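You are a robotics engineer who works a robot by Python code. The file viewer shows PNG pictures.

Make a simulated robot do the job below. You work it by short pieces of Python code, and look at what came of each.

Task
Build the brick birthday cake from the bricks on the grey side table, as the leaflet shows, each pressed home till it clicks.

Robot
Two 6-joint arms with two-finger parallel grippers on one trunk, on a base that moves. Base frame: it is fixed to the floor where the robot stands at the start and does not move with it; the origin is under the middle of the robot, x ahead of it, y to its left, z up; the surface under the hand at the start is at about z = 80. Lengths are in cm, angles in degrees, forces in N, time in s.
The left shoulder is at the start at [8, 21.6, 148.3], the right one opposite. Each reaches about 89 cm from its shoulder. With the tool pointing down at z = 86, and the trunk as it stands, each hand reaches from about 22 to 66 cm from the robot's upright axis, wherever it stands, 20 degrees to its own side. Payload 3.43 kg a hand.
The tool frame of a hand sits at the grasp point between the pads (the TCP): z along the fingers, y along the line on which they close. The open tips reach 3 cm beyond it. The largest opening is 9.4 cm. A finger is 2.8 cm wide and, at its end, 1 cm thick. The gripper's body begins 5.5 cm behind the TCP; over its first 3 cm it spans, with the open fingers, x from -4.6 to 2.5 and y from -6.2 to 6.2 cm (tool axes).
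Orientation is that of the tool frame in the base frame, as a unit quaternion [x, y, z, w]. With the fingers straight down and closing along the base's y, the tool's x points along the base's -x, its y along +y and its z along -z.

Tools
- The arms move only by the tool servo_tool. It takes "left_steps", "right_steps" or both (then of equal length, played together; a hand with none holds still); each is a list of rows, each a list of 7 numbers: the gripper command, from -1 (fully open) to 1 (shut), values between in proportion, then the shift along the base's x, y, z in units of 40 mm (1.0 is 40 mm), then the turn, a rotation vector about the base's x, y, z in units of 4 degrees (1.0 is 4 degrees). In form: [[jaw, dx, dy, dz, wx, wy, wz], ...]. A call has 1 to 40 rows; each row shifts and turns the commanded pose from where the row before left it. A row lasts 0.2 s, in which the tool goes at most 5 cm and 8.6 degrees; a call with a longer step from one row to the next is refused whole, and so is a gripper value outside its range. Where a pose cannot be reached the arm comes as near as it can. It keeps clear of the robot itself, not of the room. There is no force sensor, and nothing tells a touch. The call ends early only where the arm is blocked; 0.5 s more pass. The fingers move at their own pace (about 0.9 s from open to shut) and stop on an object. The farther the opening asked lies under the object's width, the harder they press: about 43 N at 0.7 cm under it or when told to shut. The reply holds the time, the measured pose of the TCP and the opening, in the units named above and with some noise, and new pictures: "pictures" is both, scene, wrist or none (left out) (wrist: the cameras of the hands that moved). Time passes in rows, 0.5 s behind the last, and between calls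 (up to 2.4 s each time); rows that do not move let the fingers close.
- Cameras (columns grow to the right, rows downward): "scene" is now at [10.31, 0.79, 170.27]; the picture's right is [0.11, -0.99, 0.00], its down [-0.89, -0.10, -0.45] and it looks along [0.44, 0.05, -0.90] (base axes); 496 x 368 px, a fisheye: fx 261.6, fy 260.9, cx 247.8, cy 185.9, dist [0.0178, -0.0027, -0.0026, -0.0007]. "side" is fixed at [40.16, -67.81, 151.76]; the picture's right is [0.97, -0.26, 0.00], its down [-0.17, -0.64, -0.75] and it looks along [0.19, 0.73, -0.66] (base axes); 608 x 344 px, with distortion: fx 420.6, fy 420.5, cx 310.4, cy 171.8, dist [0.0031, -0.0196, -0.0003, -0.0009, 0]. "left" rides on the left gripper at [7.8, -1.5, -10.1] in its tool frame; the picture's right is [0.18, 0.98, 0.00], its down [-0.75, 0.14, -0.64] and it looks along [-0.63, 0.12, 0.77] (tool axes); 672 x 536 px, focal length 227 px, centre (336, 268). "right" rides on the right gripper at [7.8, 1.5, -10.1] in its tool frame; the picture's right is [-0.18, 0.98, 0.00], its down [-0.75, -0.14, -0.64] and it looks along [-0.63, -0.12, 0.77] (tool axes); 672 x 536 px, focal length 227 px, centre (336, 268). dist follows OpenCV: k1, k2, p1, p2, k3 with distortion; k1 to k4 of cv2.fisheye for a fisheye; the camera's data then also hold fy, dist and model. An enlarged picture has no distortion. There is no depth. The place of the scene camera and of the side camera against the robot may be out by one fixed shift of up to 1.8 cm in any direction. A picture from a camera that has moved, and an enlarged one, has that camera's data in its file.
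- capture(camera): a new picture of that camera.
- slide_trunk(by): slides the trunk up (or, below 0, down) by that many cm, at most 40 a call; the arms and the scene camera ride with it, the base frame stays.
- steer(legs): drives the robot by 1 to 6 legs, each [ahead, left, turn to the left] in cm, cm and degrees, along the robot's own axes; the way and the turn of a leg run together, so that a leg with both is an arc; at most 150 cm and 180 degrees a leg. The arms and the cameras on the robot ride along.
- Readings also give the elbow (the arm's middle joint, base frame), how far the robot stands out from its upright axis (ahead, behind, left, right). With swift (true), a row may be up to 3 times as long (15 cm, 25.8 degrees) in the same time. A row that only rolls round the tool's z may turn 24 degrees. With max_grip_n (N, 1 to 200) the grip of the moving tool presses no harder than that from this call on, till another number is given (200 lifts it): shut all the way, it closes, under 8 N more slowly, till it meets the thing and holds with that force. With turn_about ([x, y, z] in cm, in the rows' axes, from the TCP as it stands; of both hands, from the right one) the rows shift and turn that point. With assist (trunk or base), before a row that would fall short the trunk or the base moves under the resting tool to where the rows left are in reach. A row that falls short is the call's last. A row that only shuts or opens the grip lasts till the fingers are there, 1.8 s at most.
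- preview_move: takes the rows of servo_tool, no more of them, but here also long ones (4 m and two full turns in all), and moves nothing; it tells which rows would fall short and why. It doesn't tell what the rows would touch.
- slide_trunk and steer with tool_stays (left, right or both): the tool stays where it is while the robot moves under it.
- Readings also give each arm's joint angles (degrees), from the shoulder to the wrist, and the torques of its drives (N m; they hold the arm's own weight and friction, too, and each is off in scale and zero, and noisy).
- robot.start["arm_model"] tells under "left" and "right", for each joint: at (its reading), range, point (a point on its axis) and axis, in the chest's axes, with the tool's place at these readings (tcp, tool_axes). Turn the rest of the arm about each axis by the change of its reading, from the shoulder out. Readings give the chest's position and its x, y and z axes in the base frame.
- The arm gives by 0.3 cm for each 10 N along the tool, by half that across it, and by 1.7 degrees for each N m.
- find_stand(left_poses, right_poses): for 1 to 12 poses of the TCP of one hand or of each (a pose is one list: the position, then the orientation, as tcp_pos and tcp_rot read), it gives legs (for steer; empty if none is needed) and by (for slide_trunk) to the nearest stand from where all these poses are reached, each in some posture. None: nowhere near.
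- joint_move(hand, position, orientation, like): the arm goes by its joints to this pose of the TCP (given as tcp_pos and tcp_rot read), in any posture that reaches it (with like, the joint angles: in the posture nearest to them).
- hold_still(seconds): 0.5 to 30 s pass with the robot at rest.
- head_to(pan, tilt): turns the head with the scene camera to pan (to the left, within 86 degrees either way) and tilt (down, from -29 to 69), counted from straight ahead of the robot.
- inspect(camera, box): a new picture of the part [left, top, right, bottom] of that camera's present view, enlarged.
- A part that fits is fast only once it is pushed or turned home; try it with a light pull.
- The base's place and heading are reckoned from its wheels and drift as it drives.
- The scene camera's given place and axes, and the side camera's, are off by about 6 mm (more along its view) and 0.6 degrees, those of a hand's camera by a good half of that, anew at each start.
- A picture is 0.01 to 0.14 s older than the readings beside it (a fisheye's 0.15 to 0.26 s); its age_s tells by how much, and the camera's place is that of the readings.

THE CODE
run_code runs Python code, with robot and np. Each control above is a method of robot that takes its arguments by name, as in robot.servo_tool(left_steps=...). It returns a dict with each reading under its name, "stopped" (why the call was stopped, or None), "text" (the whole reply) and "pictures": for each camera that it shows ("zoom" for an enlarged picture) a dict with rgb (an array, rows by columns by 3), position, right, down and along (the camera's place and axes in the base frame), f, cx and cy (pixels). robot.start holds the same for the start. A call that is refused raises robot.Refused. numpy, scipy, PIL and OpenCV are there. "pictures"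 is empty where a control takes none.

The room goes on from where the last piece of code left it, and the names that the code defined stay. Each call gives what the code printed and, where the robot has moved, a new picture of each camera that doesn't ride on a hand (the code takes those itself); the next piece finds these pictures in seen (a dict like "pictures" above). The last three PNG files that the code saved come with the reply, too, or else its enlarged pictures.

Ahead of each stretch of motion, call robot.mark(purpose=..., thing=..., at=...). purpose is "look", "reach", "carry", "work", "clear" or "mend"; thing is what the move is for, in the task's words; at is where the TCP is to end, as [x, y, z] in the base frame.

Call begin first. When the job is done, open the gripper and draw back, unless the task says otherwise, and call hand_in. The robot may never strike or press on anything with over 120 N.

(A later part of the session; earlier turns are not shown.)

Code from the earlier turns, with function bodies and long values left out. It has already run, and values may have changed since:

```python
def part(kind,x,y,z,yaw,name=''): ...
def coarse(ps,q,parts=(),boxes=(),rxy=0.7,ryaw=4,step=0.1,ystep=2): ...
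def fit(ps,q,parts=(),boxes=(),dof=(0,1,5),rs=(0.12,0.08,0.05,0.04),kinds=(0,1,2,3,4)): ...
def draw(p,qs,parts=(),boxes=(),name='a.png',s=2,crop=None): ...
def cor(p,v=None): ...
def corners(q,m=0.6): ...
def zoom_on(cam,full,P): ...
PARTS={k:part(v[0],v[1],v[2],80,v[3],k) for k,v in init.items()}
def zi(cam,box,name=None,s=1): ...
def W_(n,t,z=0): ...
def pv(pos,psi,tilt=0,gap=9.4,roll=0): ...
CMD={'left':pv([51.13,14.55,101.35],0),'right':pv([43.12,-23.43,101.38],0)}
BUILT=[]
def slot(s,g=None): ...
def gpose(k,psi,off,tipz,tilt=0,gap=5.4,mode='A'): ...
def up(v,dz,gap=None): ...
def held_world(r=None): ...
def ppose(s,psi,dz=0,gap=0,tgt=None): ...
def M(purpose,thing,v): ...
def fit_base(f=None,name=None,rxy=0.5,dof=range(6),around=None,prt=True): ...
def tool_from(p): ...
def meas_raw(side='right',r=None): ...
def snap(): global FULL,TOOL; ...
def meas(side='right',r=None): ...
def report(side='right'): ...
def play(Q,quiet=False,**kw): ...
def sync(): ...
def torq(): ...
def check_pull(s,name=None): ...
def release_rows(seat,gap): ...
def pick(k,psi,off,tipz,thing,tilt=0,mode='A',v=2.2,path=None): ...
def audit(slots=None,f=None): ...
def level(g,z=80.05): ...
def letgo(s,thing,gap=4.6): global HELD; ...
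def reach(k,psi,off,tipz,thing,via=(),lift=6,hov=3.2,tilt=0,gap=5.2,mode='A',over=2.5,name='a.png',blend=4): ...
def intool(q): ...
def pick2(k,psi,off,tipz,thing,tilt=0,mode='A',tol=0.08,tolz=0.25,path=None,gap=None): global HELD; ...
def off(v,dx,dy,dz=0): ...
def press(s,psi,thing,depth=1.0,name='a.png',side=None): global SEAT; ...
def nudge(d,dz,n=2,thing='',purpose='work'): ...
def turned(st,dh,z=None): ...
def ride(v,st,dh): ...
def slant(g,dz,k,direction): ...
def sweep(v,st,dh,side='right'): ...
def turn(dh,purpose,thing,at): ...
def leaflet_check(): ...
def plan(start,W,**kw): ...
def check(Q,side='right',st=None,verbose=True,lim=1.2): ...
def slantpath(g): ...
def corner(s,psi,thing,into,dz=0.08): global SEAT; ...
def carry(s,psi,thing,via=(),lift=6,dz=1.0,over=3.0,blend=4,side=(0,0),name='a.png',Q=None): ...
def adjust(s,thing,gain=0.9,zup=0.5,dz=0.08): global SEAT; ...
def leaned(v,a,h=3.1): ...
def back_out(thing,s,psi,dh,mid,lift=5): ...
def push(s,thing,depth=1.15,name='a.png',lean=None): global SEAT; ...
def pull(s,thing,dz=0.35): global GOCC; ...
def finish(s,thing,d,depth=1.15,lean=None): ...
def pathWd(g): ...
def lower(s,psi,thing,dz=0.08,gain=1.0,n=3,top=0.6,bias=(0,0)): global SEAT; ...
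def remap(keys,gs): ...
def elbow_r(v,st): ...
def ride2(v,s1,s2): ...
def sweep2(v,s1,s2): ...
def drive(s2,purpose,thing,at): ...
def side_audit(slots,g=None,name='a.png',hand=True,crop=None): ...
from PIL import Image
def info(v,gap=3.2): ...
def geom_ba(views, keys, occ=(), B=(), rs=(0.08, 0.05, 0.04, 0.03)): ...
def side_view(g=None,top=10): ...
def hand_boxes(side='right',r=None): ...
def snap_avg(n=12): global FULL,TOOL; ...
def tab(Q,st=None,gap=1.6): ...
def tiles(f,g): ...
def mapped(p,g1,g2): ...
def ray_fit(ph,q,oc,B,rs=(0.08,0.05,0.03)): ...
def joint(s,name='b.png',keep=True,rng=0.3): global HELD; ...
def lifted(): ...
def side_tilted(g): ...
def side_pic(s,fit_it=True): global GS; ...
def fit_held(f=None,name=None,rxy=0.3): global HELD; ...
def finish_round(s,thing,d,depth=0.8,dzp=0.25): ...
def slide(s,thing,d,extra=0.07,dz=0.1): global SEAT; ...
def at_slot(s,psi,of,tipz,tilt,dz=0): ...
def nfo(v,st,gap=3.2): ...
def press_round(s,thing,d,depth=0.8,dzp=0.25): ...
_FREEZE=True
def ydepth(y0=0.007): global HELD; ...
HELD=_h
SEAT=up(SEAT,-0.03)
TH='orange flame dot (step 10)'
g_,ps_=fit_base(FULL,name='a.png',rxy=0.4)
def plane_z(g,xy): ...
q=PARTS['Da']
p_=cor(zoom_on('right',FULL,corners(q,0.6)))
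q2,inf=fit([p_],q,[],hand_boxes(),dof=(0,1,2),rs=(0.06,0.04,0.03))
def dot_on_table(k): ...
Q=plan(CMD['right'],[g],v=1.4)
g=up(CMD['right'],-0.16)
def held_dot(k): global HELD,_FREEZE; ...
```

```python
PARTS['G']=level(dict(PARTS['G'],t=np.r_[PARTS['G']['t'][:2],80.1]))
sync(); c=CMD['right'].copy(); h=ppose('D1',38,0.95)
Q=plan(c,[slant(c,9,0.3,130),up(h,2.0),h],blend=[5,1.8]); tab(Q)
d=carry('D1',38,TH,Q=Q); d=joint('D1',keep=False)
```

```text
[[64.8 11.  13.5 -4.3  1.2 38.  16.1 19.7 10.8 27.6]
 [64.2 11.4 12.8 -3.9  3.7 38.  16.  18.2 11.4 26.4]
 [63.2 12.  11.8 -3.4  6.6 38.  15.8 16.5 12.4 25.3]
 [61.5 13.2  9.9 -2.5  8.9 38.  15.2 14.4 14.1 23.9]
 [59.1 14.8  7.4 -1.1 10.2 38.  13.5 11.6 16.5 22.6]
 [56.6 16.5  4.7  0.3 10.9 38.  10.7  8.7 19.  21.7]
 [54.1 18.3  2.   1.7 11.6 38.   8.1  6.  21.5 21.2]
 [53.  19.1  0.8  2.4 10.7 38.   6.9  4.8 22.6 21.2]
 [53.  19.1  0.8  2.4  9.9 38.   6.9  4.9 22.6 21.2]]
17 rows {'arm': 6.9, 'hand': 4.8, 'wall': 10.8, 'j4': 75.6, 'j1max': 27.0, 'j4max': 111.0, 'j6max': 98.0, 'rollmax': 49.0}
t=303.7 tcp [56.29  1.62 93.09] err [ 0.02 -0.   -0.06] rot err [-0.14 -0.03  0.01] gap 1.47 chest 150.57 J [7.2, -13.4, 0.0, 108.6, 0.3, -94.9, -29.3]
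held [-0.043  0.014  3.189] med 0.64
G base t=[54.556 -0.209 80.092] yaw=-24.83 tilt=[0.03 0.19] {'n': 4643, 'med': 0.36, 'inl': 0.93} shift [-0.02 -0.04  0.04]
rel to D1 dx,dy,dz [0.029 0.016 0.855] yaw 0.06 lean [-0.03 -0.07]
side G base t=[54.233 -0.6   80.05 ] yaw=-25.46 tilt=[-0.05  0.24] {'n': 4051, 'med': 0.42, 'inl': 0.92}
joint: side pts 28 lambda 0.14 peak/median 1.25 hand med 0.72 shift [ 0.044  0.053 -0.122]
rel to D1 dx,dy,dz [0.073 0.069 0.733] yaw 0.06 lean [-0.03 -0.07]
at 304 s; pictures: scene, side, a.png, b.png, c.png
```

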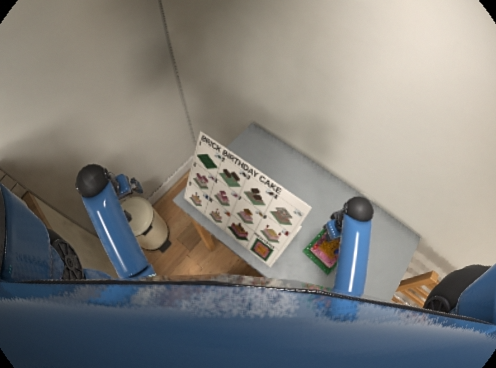

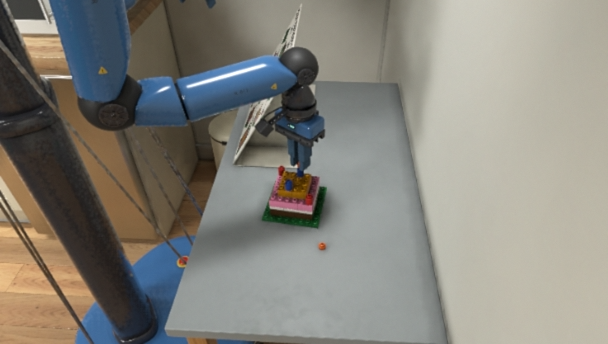

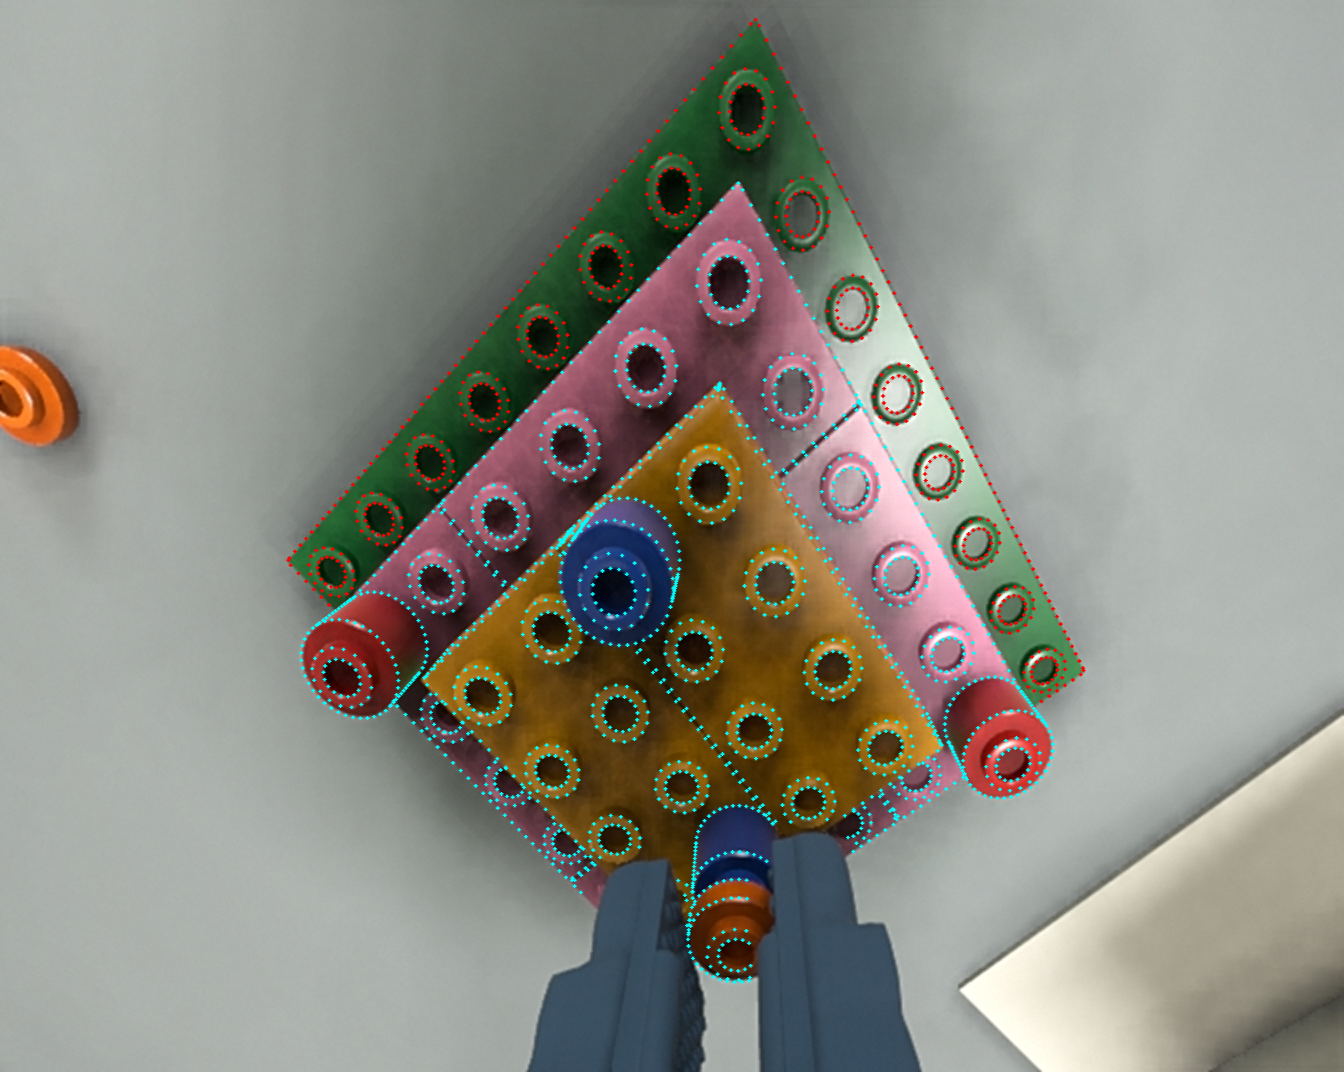

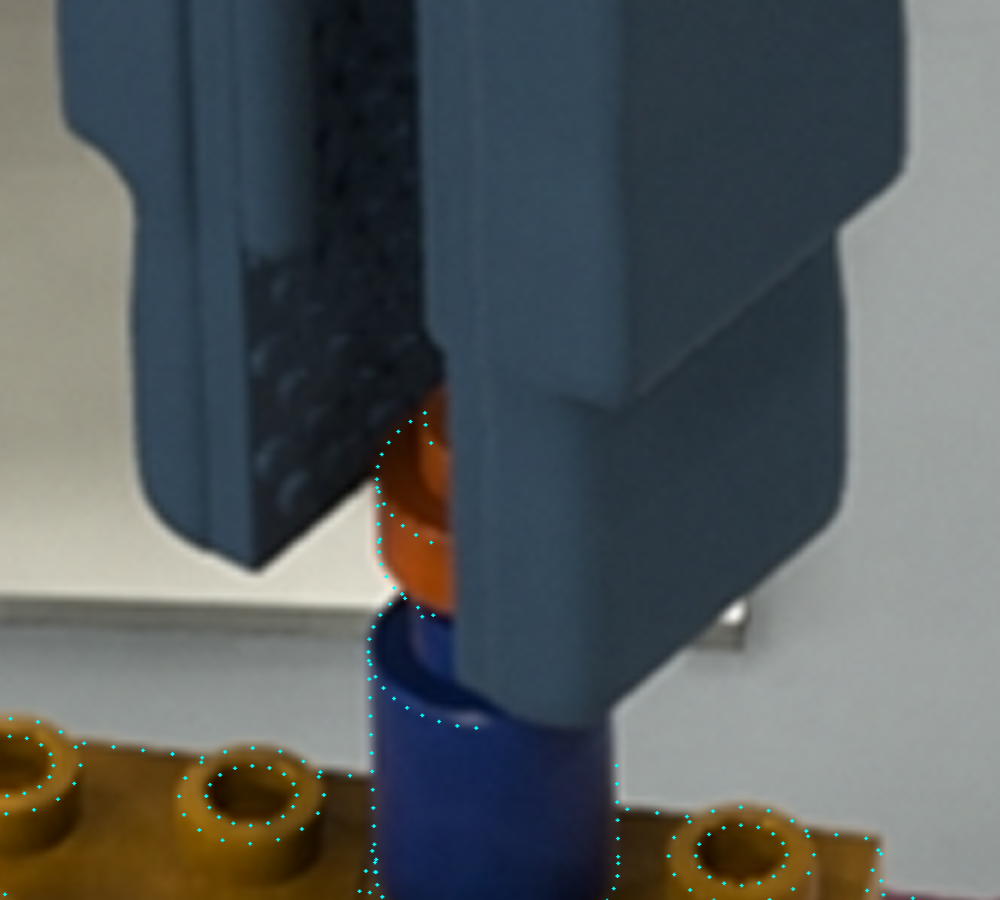

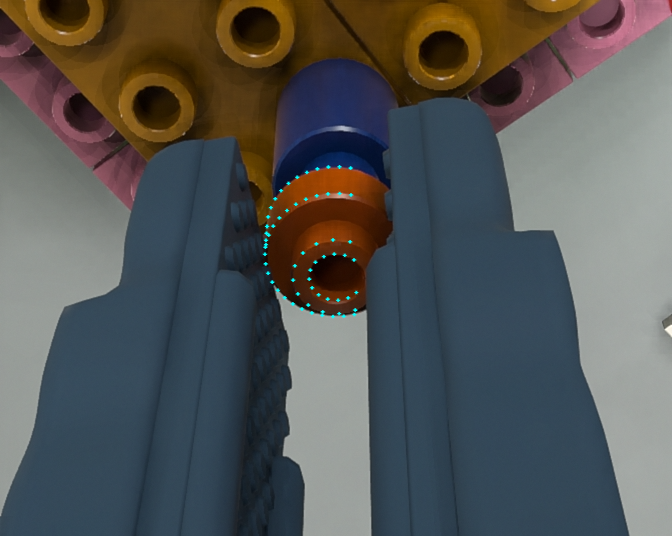

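```python
def hand_audit(slots,f=None,name=None):
    f=f or FULL; g=PARTS['G']; B=hand_boxes(); allq=[g]+[slot(s) for s in BUILT]+([held_world()] if HELD else [])
    for s in slots:
        q0=slot(s); p=zoom_on('right',f,corners(q0,0.5))
        if p is None: print(s,'not seen'); continue
        p=cor(p); q,inf=fit([p],q0,allq,B,dof=(2,),rs=(0.08,0.05,0.03),kinds=(0,1,2)); q3,inf3=fit([p],q0,allq,B,dof=(0,1),rs=(0.08,0.05,0.03))
        print(s,'dz',round((q['t']-q0['t'])[2],3),inf,'| as a shift',np.round(g['R'].T@(q3['t']-q0['t']),3))
        if name==s: draw(p,allq,allq,B,name='a.png',s=2)
hand_audit(['R1','R2','L1','L2'],name='L1')
```

```text
R1 dz -0.028 {'n': 64, 'nvis': 72, 'med': 0.65, 'inl': 0.81} | as a shift [ 0.011 -0.008 -0.   ]
R2 dz -0.019 {'n': 72, 'nvis': 72, 'med': 0.66, 'inl': 0.78} | as a shift [-0.004 -0.001 -0.   ]
L1 dz 0.127 {'n': 16, 'nvis': 16, 'med': 0.55, 'inl': 0.88} | as a shift [-0.006  0.004  0.   ]
L2 dz 0.048 {'n': 72, 'nvis': 72, 'med': 0.46, 'inl': 0.94} | as a shift [ 0.01   0.003 -0.   ]
at 304 s; pictures: a.png
```

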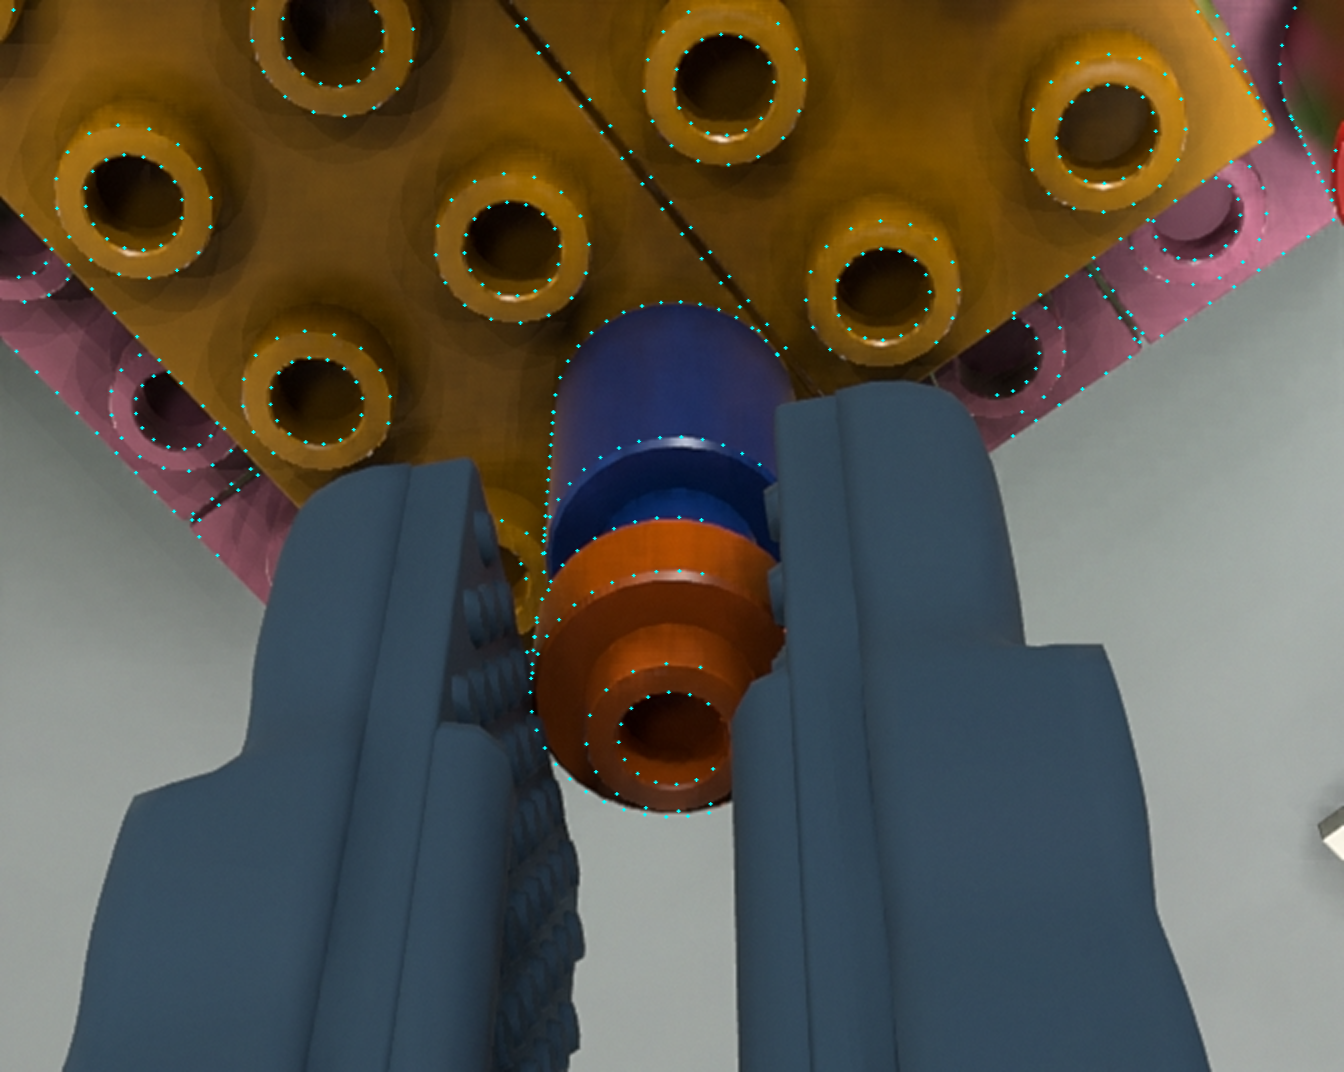

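```python
d=lower('D1',38,TH,dz=0.2,top=0.66,gain=0.9,bias=(-0.01,-0.01))
r=press_round('D1',TH,d)
```

```text
t=304.9 tcp [56.21  1.64 92.71] err [-0.04  0.02  0.28] rot err [ 0.05 -0.22  0.06] gap 1.47 chest 150.42 J [7.1, -13.3, 0.0, 107.7, 0.2, -94.1, -29.3]
torques [-0.44  4.55  0.1   5.18  0.12  0.08  0.  ]
held [-0.043  0.01   3.189] med 0.54
G base t=[54.493 -0.188 80.101] yaw=-24.78 tilt=[-0.05  0.11] {'n': 4592, 'med': 0.36, 'inl': 0.93} shift [-0.06  0.02  0.01]
rel to D1 dx,dy,dz [0.027 0.026 0.463] yaw 0.06 lean [-0.14 -0.04]
NOT IN
at 305 s; pictures: scene, side, a.png
```

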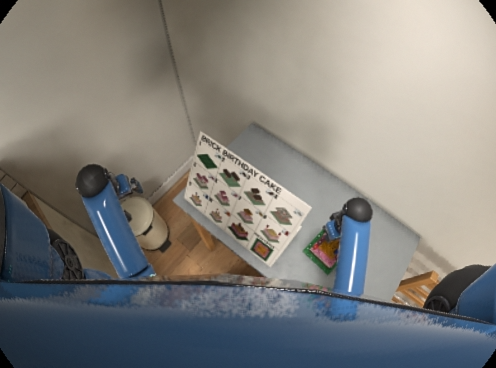

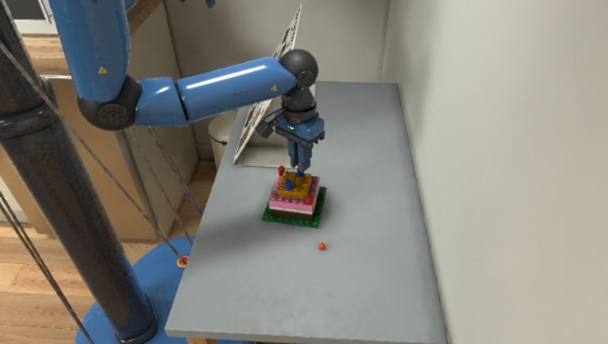

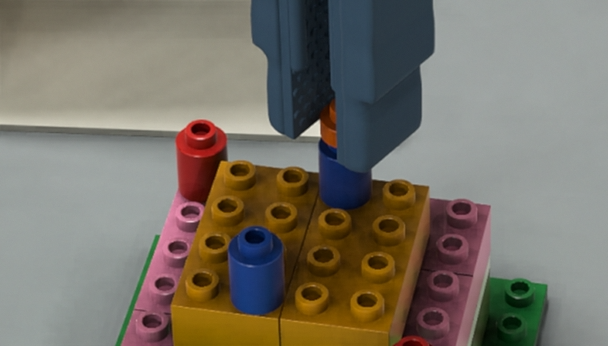

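```python
HELD['t']=HELD['t']+np.array([-0.02,-0.003,0.035])
d=slide('D1',TH,[0.04,0.042],extra=0.07,dz=0.28)
r=press_round('D1',TH,d)
```

```text
t=305.7 tcp [56.32  1.58 92.63] err [0.19 0.01 0.12] rot err [-0.01 -0.09  0.01] gap 1.47 chest 150.41 J [7.1, -13.3, 0.0, 107.7, 0.2, -94.3, -29.3]
torques [-0.01  3.37  0.04  5.44 -0.07 -0.08  0.01]
held [-0.061  0.005  3.225] med 0.5
G base t=[54.59  -0.252 80.024] yaw=-24.85 tilt=[-0.01  0.14] {'n': 4574, 'med': 0.37, 'inl': 0.92} shift [ 0.1  -0.06 -0.08]
rel to D1 dx,dy,dz [0.038 0.043 0.427] yaw 0.08 lean [-0.08  0.03]
NOT IN
at 306 s; pictures: scene, side, a.png
```

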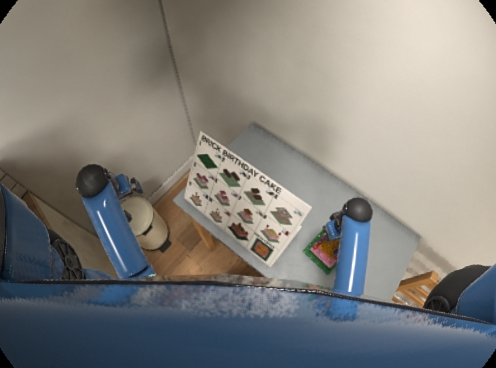

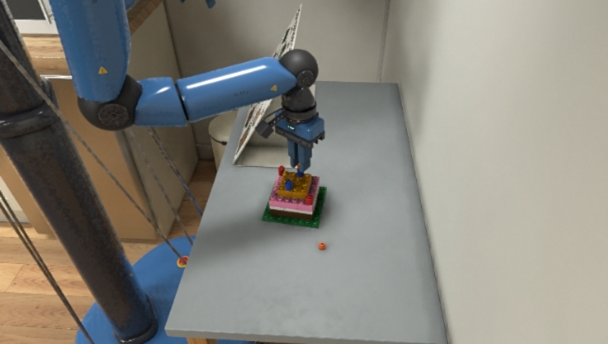

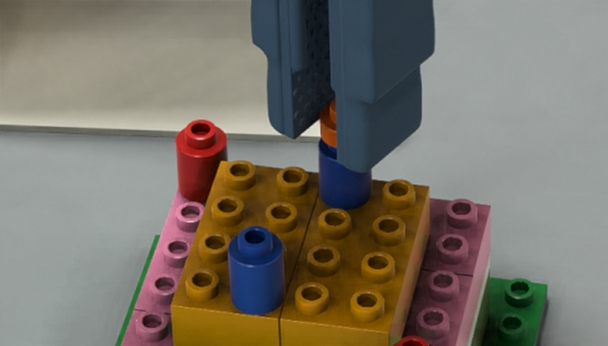

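```python
d=slide('D1',TH,[0.02,0.022],extra=0.02,dz=0.38)
r=press_round('D1',TH,d)
```

```text
t=307.0 tcp [56.1   1.57 92.69] err [0.01 0.03 0.08] rot err [-0.21  0.18  0.01] gap 1.47 chest 150.41 J [7.1, -13.4, 0.0, 107.7, 0.1, -94.4, -29.3]
torques [-0.01  4.73  0.02  6.67  0.   -0.18 -0.02]
held [-0.062  0.007  3.224] med 0.53
G base t=[54.436 -0.266 80.178] yaw=-24.83 tilt=[-0.03  0.22] {'n': 4575, 'med': 0.36, 'inl': 0.93} shift [-0.15 -0.01  0.15]
rel to D1 dx,dy,dz [-0.025 -0.002  0.338] yaw 0.07 lean [0.14 0.26]
t=308.1 tcp [56.12  1.44 92.28] err [ 0.03 -0.1   0.85] rot err [-0.28 -0.18 -0.07] gap 1.47 chest 150.51 J [7.2, -13.3, 0.0, 106.8, 0.0, -93.3, -29.3]
torques [ 0.03 -0.69  0.35  0.77  0.18  0.29 -0.02]
G base t=[54.459 -0.4   80.111] yaw=-24.94 tilt=[0.04 0.19] {'n': 4471, 'med': 0.35, 'inl': 0.93} shift [ 0.02 -0.13 -0.07]
held [-0.063  0.007  3.223] med 0.8
rel to D1 dx,dy,dz [-0.026  0.004 -0.003] yaw 0.1 lean [-0.3   0.17]
side G base t=[54.143 -0.789 80.111] yaw=-25.49 tilt=[0.01 0.39] {'n': 2624, 'med': 0.43, 'inl': 0.92}
D1 dz 0.039 lean [-0.  0.] {'n': 17, 'nvis': 18, 'med': 0.9, 'inl': 0.71}
t=309.2 tcp [56.1   1.5  92.55] err [ 0.01 -0.04  0.06] rot err [-0.12  0.13  0.02] gap 1.47 chest 150.49 J [7.2, -13.4, 0.0, 107.4, 0.1, -94.1, -29.4]
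torques [ 0.12  5.36  0.3   7.61  0.13 -0.11 -0.05]
held [-0.064  0.009  3.224] med 0.81
G base t=[54.498 -0.212 80.308] yaw=-24.88 tilt=[-0.45 -0.58] {'n': 4525, 'med': 0.36, 'inl': 0.92} shift [ 0.1   0.1  -0.06]
rel to D1 dx,dy,dz [-0.025  0.006  0.023] yaw 0.12 lean [0.18 1.06]
side view of plate G base t=[54.219 -0.562 80.05 ] yaw=-25.44 tilt=[-0.28 -0.23] tilt change [-0.23 -0.47]
at 309 s; pictures: scene, side, a.png
```

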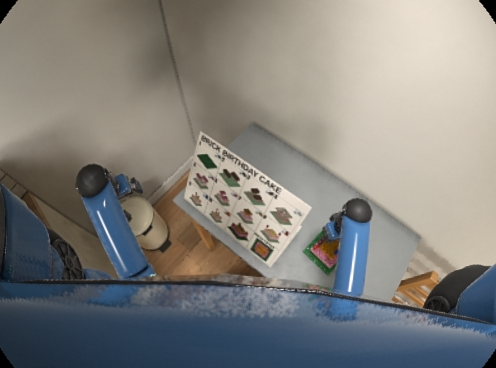

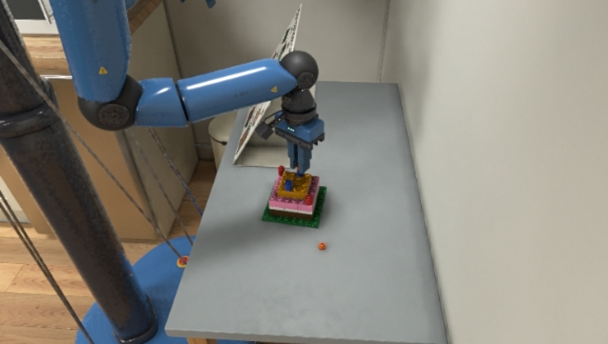

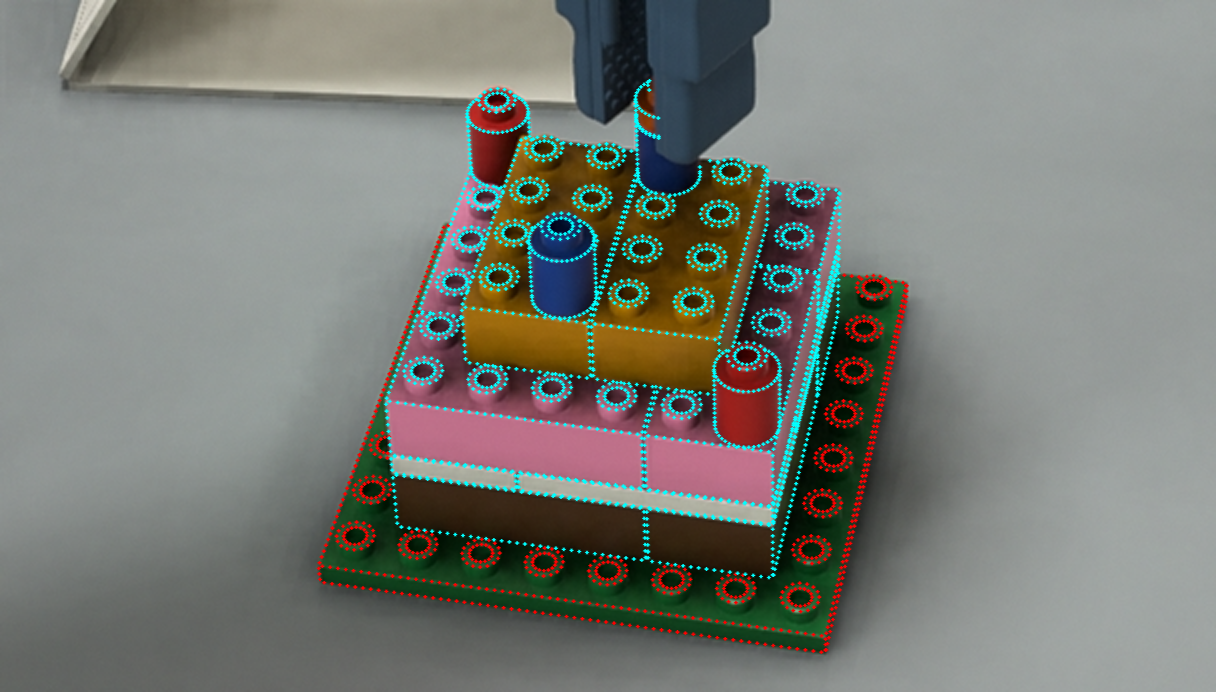

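```python
PARTS['G']=level(dict(PARTS['G'],t=np.r_[PARTS['G']['t'][:2],80.1])); PARTS['Db']['t'][2]=80.15
g=gpose('Db',38,0,0.2,0,3.6); h=up(g,2.2); c=up(SEAT,-0.05,3.0)
Q=plan(c,[up(c,2.4),pv(W_(57.8,10,93.2),38,0,3.6),up(h,3.5),h],blend=[1.2,4,2.5]); _h=HELD; HELD=None; tab(Q); HELD=_h; check(Q)
SEAT=up(SEAT,-0.03); letgo('D1',TH,gap=3.0)
M('reach',TH,g); play(Q); e=dot_on_table('Db')
zi('side',[255,145,345,196],'a.png',2)
```

```text
[[ 52.8  18.9   0.7   2.5  10.2  38.    7.    4.9  22.8  21.2]
 [ 53.7  17.3   1.7   1.   11.3  38.    8.7   6.6  21.9  20.9]
 [ 55.2  14.7   3.5  -1.5  10.9  38.   11.7   9.6  20.4  20.7]
 [ 56.7  12.    5.3  -4.   10.4  38.   14.8  12.7  18.9  20.8]
 [ 57.7   9.3   6.7  -6.6   9.3  38.   17.7  15.6  17.9  21. ]
 [ 58.2   6.7   7.5  -9.    7.6  38.   19.3  18.1  17.4  21.2]
 [ 58.5   4.8   8.  -10.9   5.3  38.   20.2  20.3  17.1  21.6]
 [ 58.5   4.6   8.  -11.1   3.3  38.   20.2  20.8  17.1  22. ]
 [ 58.5   4.6   8.  -11.1   2.5  38.   20.2  21.   17.1  22.1]]
17 rows {'arm': 7.0, 'hand': 4.9, 'wall': 17.1, 'j4': 89.5, 'j1max': 38.0, 'j4max': 111.0, 'j6max': 97.0, 'rollmax': 60.0}
t=312.2 tcp [ 57.15 -14.02  85.52] err [ 0.11 -0.19 -0.03] rot err [ 0.11  0.29 -0.07] gap 3.54 chest 150.5 J [38.1, -7.1, 0.0, 89.2, 0.0, -82.3, -60.2]
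Db [ 57.131 -13.953  80.079] {'n': 99, 'nvis': 101, 'med': 0.55, 'inl': 0.83} size says z 79.936 in tool [-0.04   0.039  5.442]
at 312 s; pictures: scene, side, a.png
```

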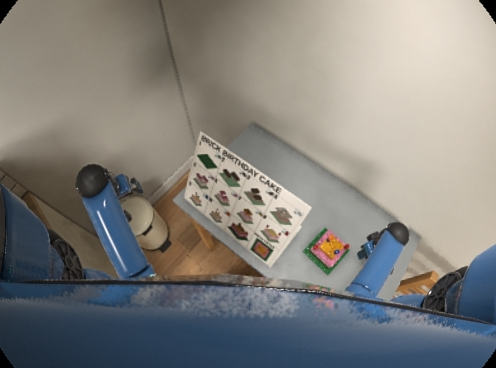

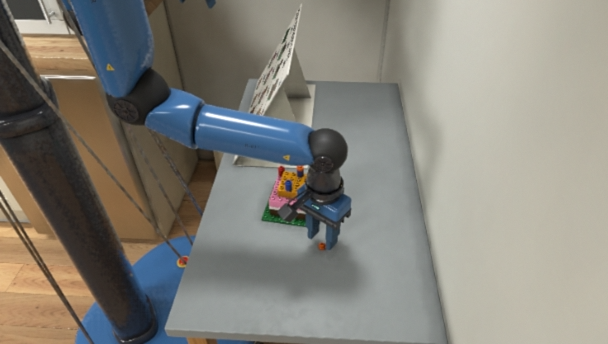

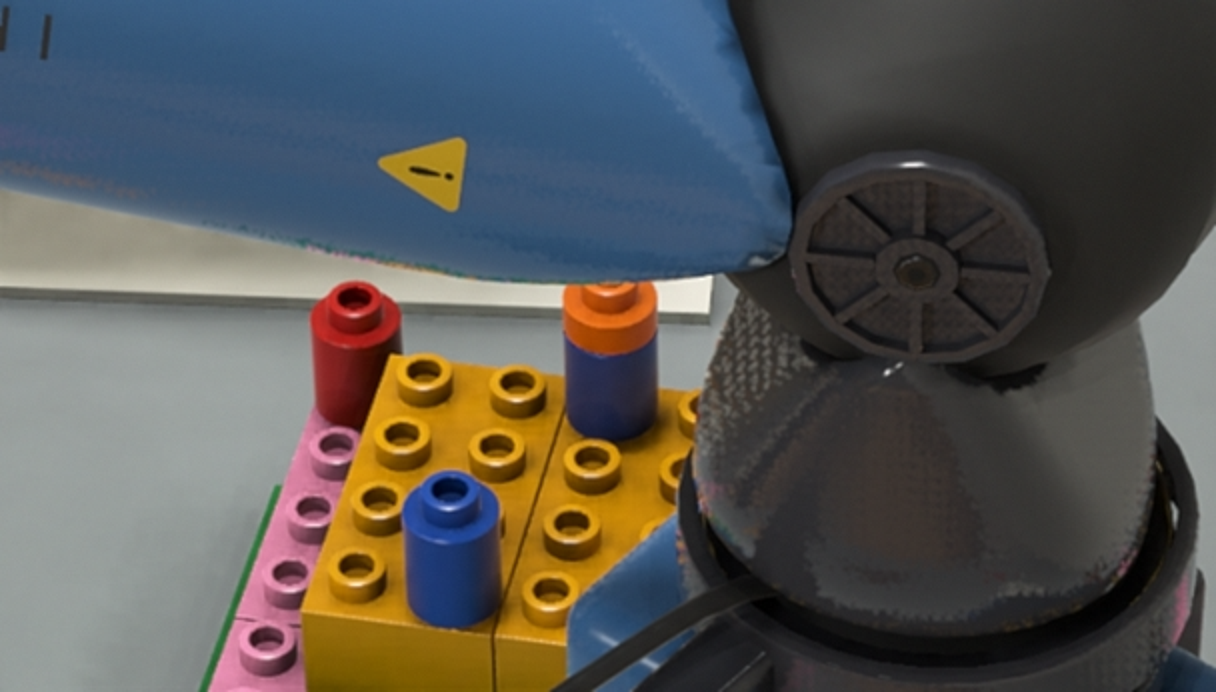

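```python
sync(); g=gpose('Db',38,0,0.17,0,3.6)
Q=plan(CMD['right'],[g],v=1.4); check(Q); M('reach',TH,g); play(Q); e=dot_on_table('Db')
if 3.04<e[2]<3.45 and abs(e[0])<0.4 and abs(e[1])<0.3:
    g=CMD['right'].copy()
    if e[2]>3.24: g=up(g,-(e[2]-3.14)); play(np.vstack([g,up(g,0,0)]))
    else: play(up(g,0,0)[None])
    held_dot('Db')
```

```text
7 rows {'arm': 20.2, 'hand': 21.3, 'wall': 16.9, 'j4': 83.9, 'j1max': 38.0, 'j4max': 88.0, 'j6max': 82.0, 'rollmax': 60.0}
t=313.4 tcp [ 57.18 -13.83  83.27] err [0.05 0.12 0.02] rot err [-0.02 -0.16 -0.05] gap 3.54 chest 150.5 J [37.8, -6.3, 0.0, 84.0, 0.0, -77.5, -60.0]
Db [ 57.175 -13.89   80.139] {'n': 101, 'nvis': 101, 'med': 0.52, 'inl': 0.94} size says z 80.042 in tool [ 0.045 -0.038  3.128]
t=314.1 tcp [ 57.19 -13.82  83.23] err [ 0.05  0.13 -0.01] rot err [-0.02 -0.14 -0.04] gap 1.48 chest 150.5 J [37.8, -6.3, 0.0, 84.0, 0.0, -77.5, -59.9]
held (table plane) [0.045 0.009 3.109] {'n': 65, 'nvis': 65, 'med': 0.44, 'inl': 0.91} lean [ 0.061 -0.111]
free fit [0.028 0.004 3.139] {'n': 64, 'nvis': 66, 'med': 0.42, 'inl': 0.92}
at 314 s; pictures: scene, side, a.png
```

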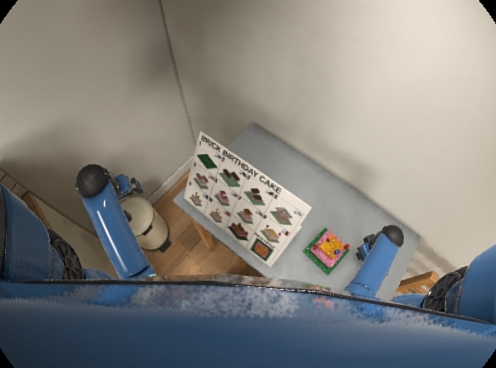

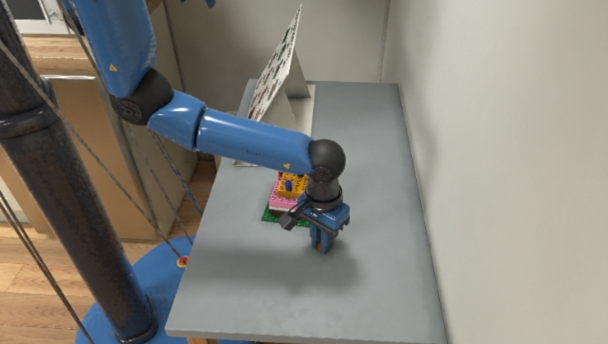

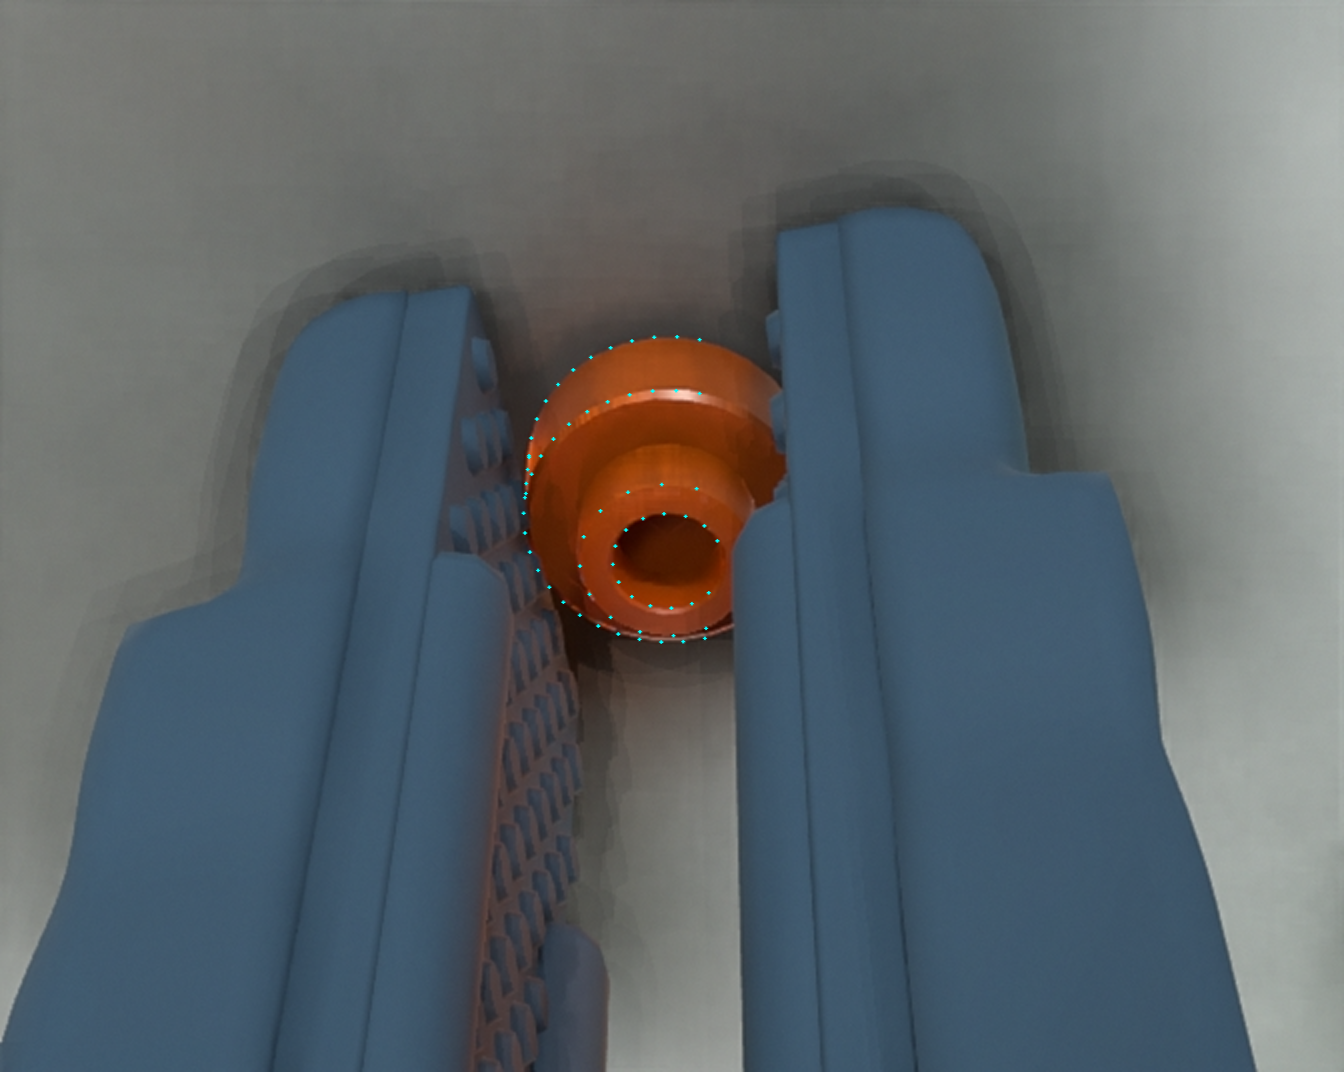

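```python
HELD['t']=np.array([0.037,0.007,3.122])
PARTS['G']=level(dict(PARTS['G'],t=np.r_[PARTS['G']['t'][:2],80.1]))
sync(); c=CMD['right'].copy(); h=ppose('D2',38,0.95)
Q=plan(c,[slant(c,9.5,0.35,72),up(h,2.0),h],blend=[4,1.8]); tab(Q)
d=carry('D2',38,TH,Q=Q)
```

```text
[[ 58.6   5.1   8.  -10.7   1.2  38.   19.9  20.9  17.   22.5]
 [ 58.6   6.    7.9  -9.8   4.   38.   19.4  19.4  17.   21.9]
 [ 58.5   7.2   7.7  -8.6   7.2  38.   18.9  17.8  17.1  21.5]
 [ 57.2   9.1   6.1  -6.9   9.7  38.   17.6  15.5  18.4  20.6]
 [ 54.8  11.2   3.4  -5.1  10.7  38.   14.8  12.7  20.9  19.6]
 [ 52.2  13.4   0.6  -3.3  11.5  38.   12.1  10.3  23.4  19.3]
 [ 50.9  14.4  -0.8  -2.4  10.8  38.   10.9   9.   24.7  19.5]
 [ 50.9  14.4  -0.8  -2.4   9.9  38.   10.9   9.1  24.7  19.5]]
15 rows {'arm': 10.9, 'hand': 9.0, 'wall': 17.0, 'j4': 86.7, 'j1max': 37.0, 'j4max': 115.0, 'j6max': 97.0, 'rollmax': 59.0}
t=316.2 tcp [52.77 -1.95 93.14] err [-0.08  0.2   0.06] rot err [ 0.07 -0.08  0.01] gap 1.48 chest 150.5 J [14.3, -19.5, 0.0, 113.4, 0.0, -93.8, -36.5]
held [0.036 0.008 3.122] med 0.47
G base t=[54.52  -0.259 80.121] yaw=-25.00 tilt=[0.02 0.17] {'n': 4313, 'med': 0.36, 'inl': 0.91} shift [-0.05  0.08  0.07]
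rel to D2 dx,dy,dz [-0.075  0.071  0.929] yaw -0.14 lean [ 0.02 -0.26]
at 316 s; pictures: scene, side, a.png
```

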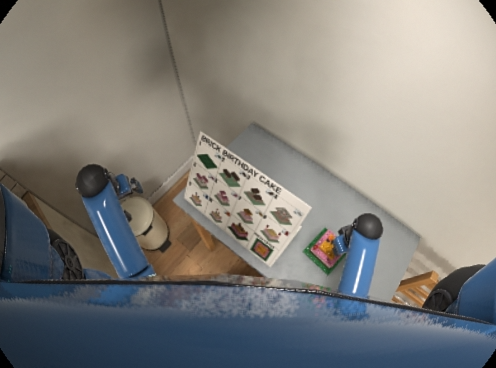

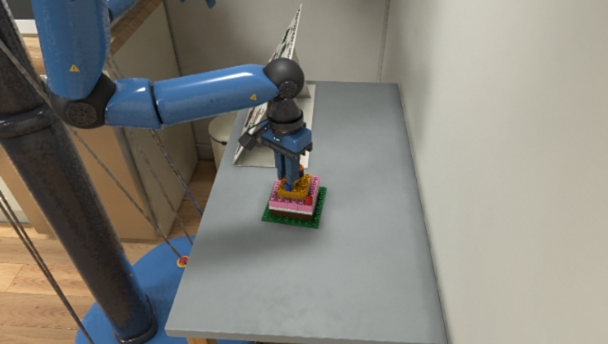

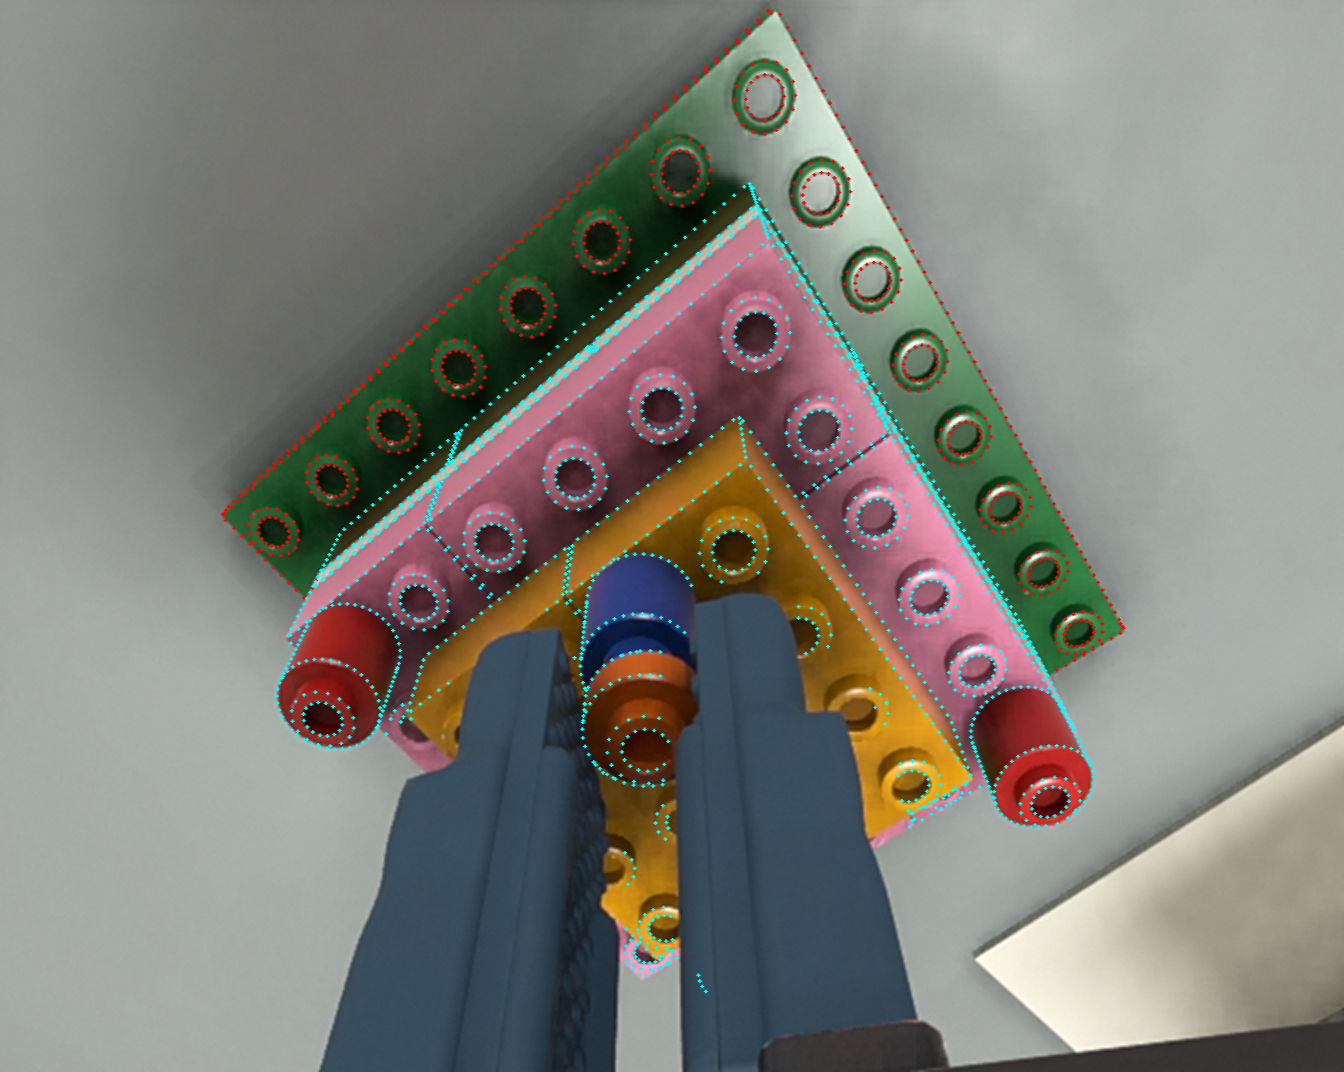

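```python
d=lower('D2',38,TH,dz=0.24,top=0.66,gain=0.8)
r=press_round('D2',TH,d)
```

```text
t=317.3 tcp [52.89 -1.99 92.64] err [0.08 0.02 0.19] rot err [ 0.18 -0.16 -0.02] gap 1.48 chest 150.51 J [14.8, -19.3, 0.0, 112.3, 0.0, -92.7, -37.0]
torques [ 0.31  1.01  0.35  5.61 -0.04 -0.21 -0.07]
held [0.035 0.006 3.121] med 0.42
G base t=[54.565 -0.137 80.131] yaw=-25.04 tilt=[0.   0.18] {'n': 4286, 'med': 0.37, 'inl': 0.91} shift [0.04 0.12 0.01]
rel to D2 dx,dy,dz [ 0.07  -0.048  0.418] yaw -0.12 lean [-0.04 -0.28]
NOT IN
at 317 s; pictures: scene, side, a.png
```

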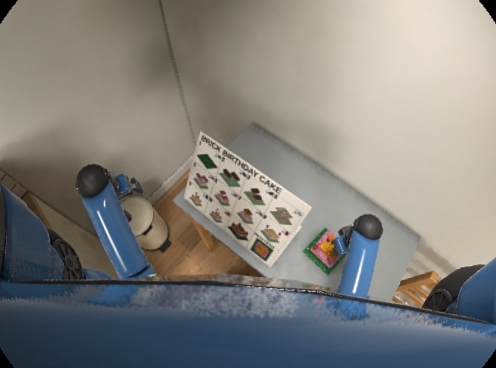

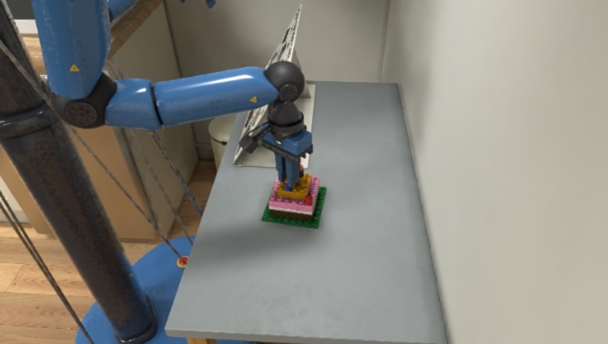

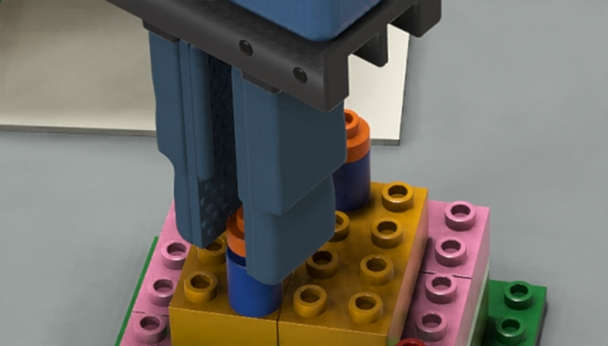

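```python
d=slide('D2',TH,d,extra=0.07,dz=0.37)
r=press_round('D2',TH,d)
```

```text
t=318.0 tcp [52.8  -2.09 92.55] err [ 0.07 -0.21 -0.03] rot err [ 0.19 -0.11 -0.03] gap 1.48 chest 150.49 J [14.6, -19.5, 0.0, 112.4, -0.1, -92.7, -36.8]
torques [-0.2   2.48  0.49  7.25  0.01 -0.18  0.02]
held [0.035 0.008 3.121] med 0.41
G base t=[54.506 -0.3   80.114] yaw=-25.11 tilt=[0.07 0.15] {'n': 4204, 'med': 0.36, 'inl': 0.91} shift [-0.06 -0.16 -0.02]
rel to D2 dx,dy,dz [ 0.002 -0.005  0.348] yaw -0.06 lean [-0.07 -0.27]
t=319.2 tcp [52.68 -2.04 92.1 ] err [-0.05 -0.15  0.69] rot err [-0.26 -0.08  0.11] gap 1.48 chest 150.4 J [14.1, -19.1, 0.0, 111.3, -0.4, -92.2, -36.3]
torques [-0.16 -0.36  0.24  2.21  0.38  0.41 -0.03]
G base t=[54.396 -0.292 80.028] yaw=-25.08 tilt=[0.01 0.25] {'n': 4095, 'med': 0.37, 'inl': 0.91} shift [-0.11  0.01 -0.09]
held [0.035 0.01  3.121] med 0.44
rel to D2 dx,dy,dz [-0.007  0.003 -0.02 ] yaw 0.05 lean [-0.13  0.09]
side G base t=[54.101 -0.712 80.028] yaw=-25.90 tilt=[-0.14  0.68] {'n': 2122, 'med': 0.47, 'inl': 0.89}
D2 dz 0.07 lean [0. 0.] {'n': 13, 'nvis': 19, 'med': 0.65, 'inl': 0.77}
t=320.2 tcp [52.59 -1.89 92.43] err [-0.14 -0.   -0.03] rot err [-0.19  0.21 -0.06] gap 1.48 chest 150.43 J [14.1, -19.3, 0.0, 112.0, -0.4, -92.9, -36.3]
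torques [ 0.31  4.12  0.17  7.75 -0.03  0.02  0.  ]
held [0.035 0.009 3.121] med 0.4
G base t=[54.196 -0.311 80.275] yaw=-25.06 tilt=[0.65 1.48] {'n': 4201, 'med': 0.37, 'inl': 0.91} shift [-0.09 -0.18 -0.06]
rel to D2 dx,dy,dz [-0.005 -0.018  0.006] yaw -0.13 lean [ 0.1  -1.24]
side view of plate G base t=[54.015 -0.725 80.05 ] yaw=-25.66 tilt=[0.53 1.94] tilt change [0.58 1.7 ]
at 320 s; pictures: scene, side, a.png
```

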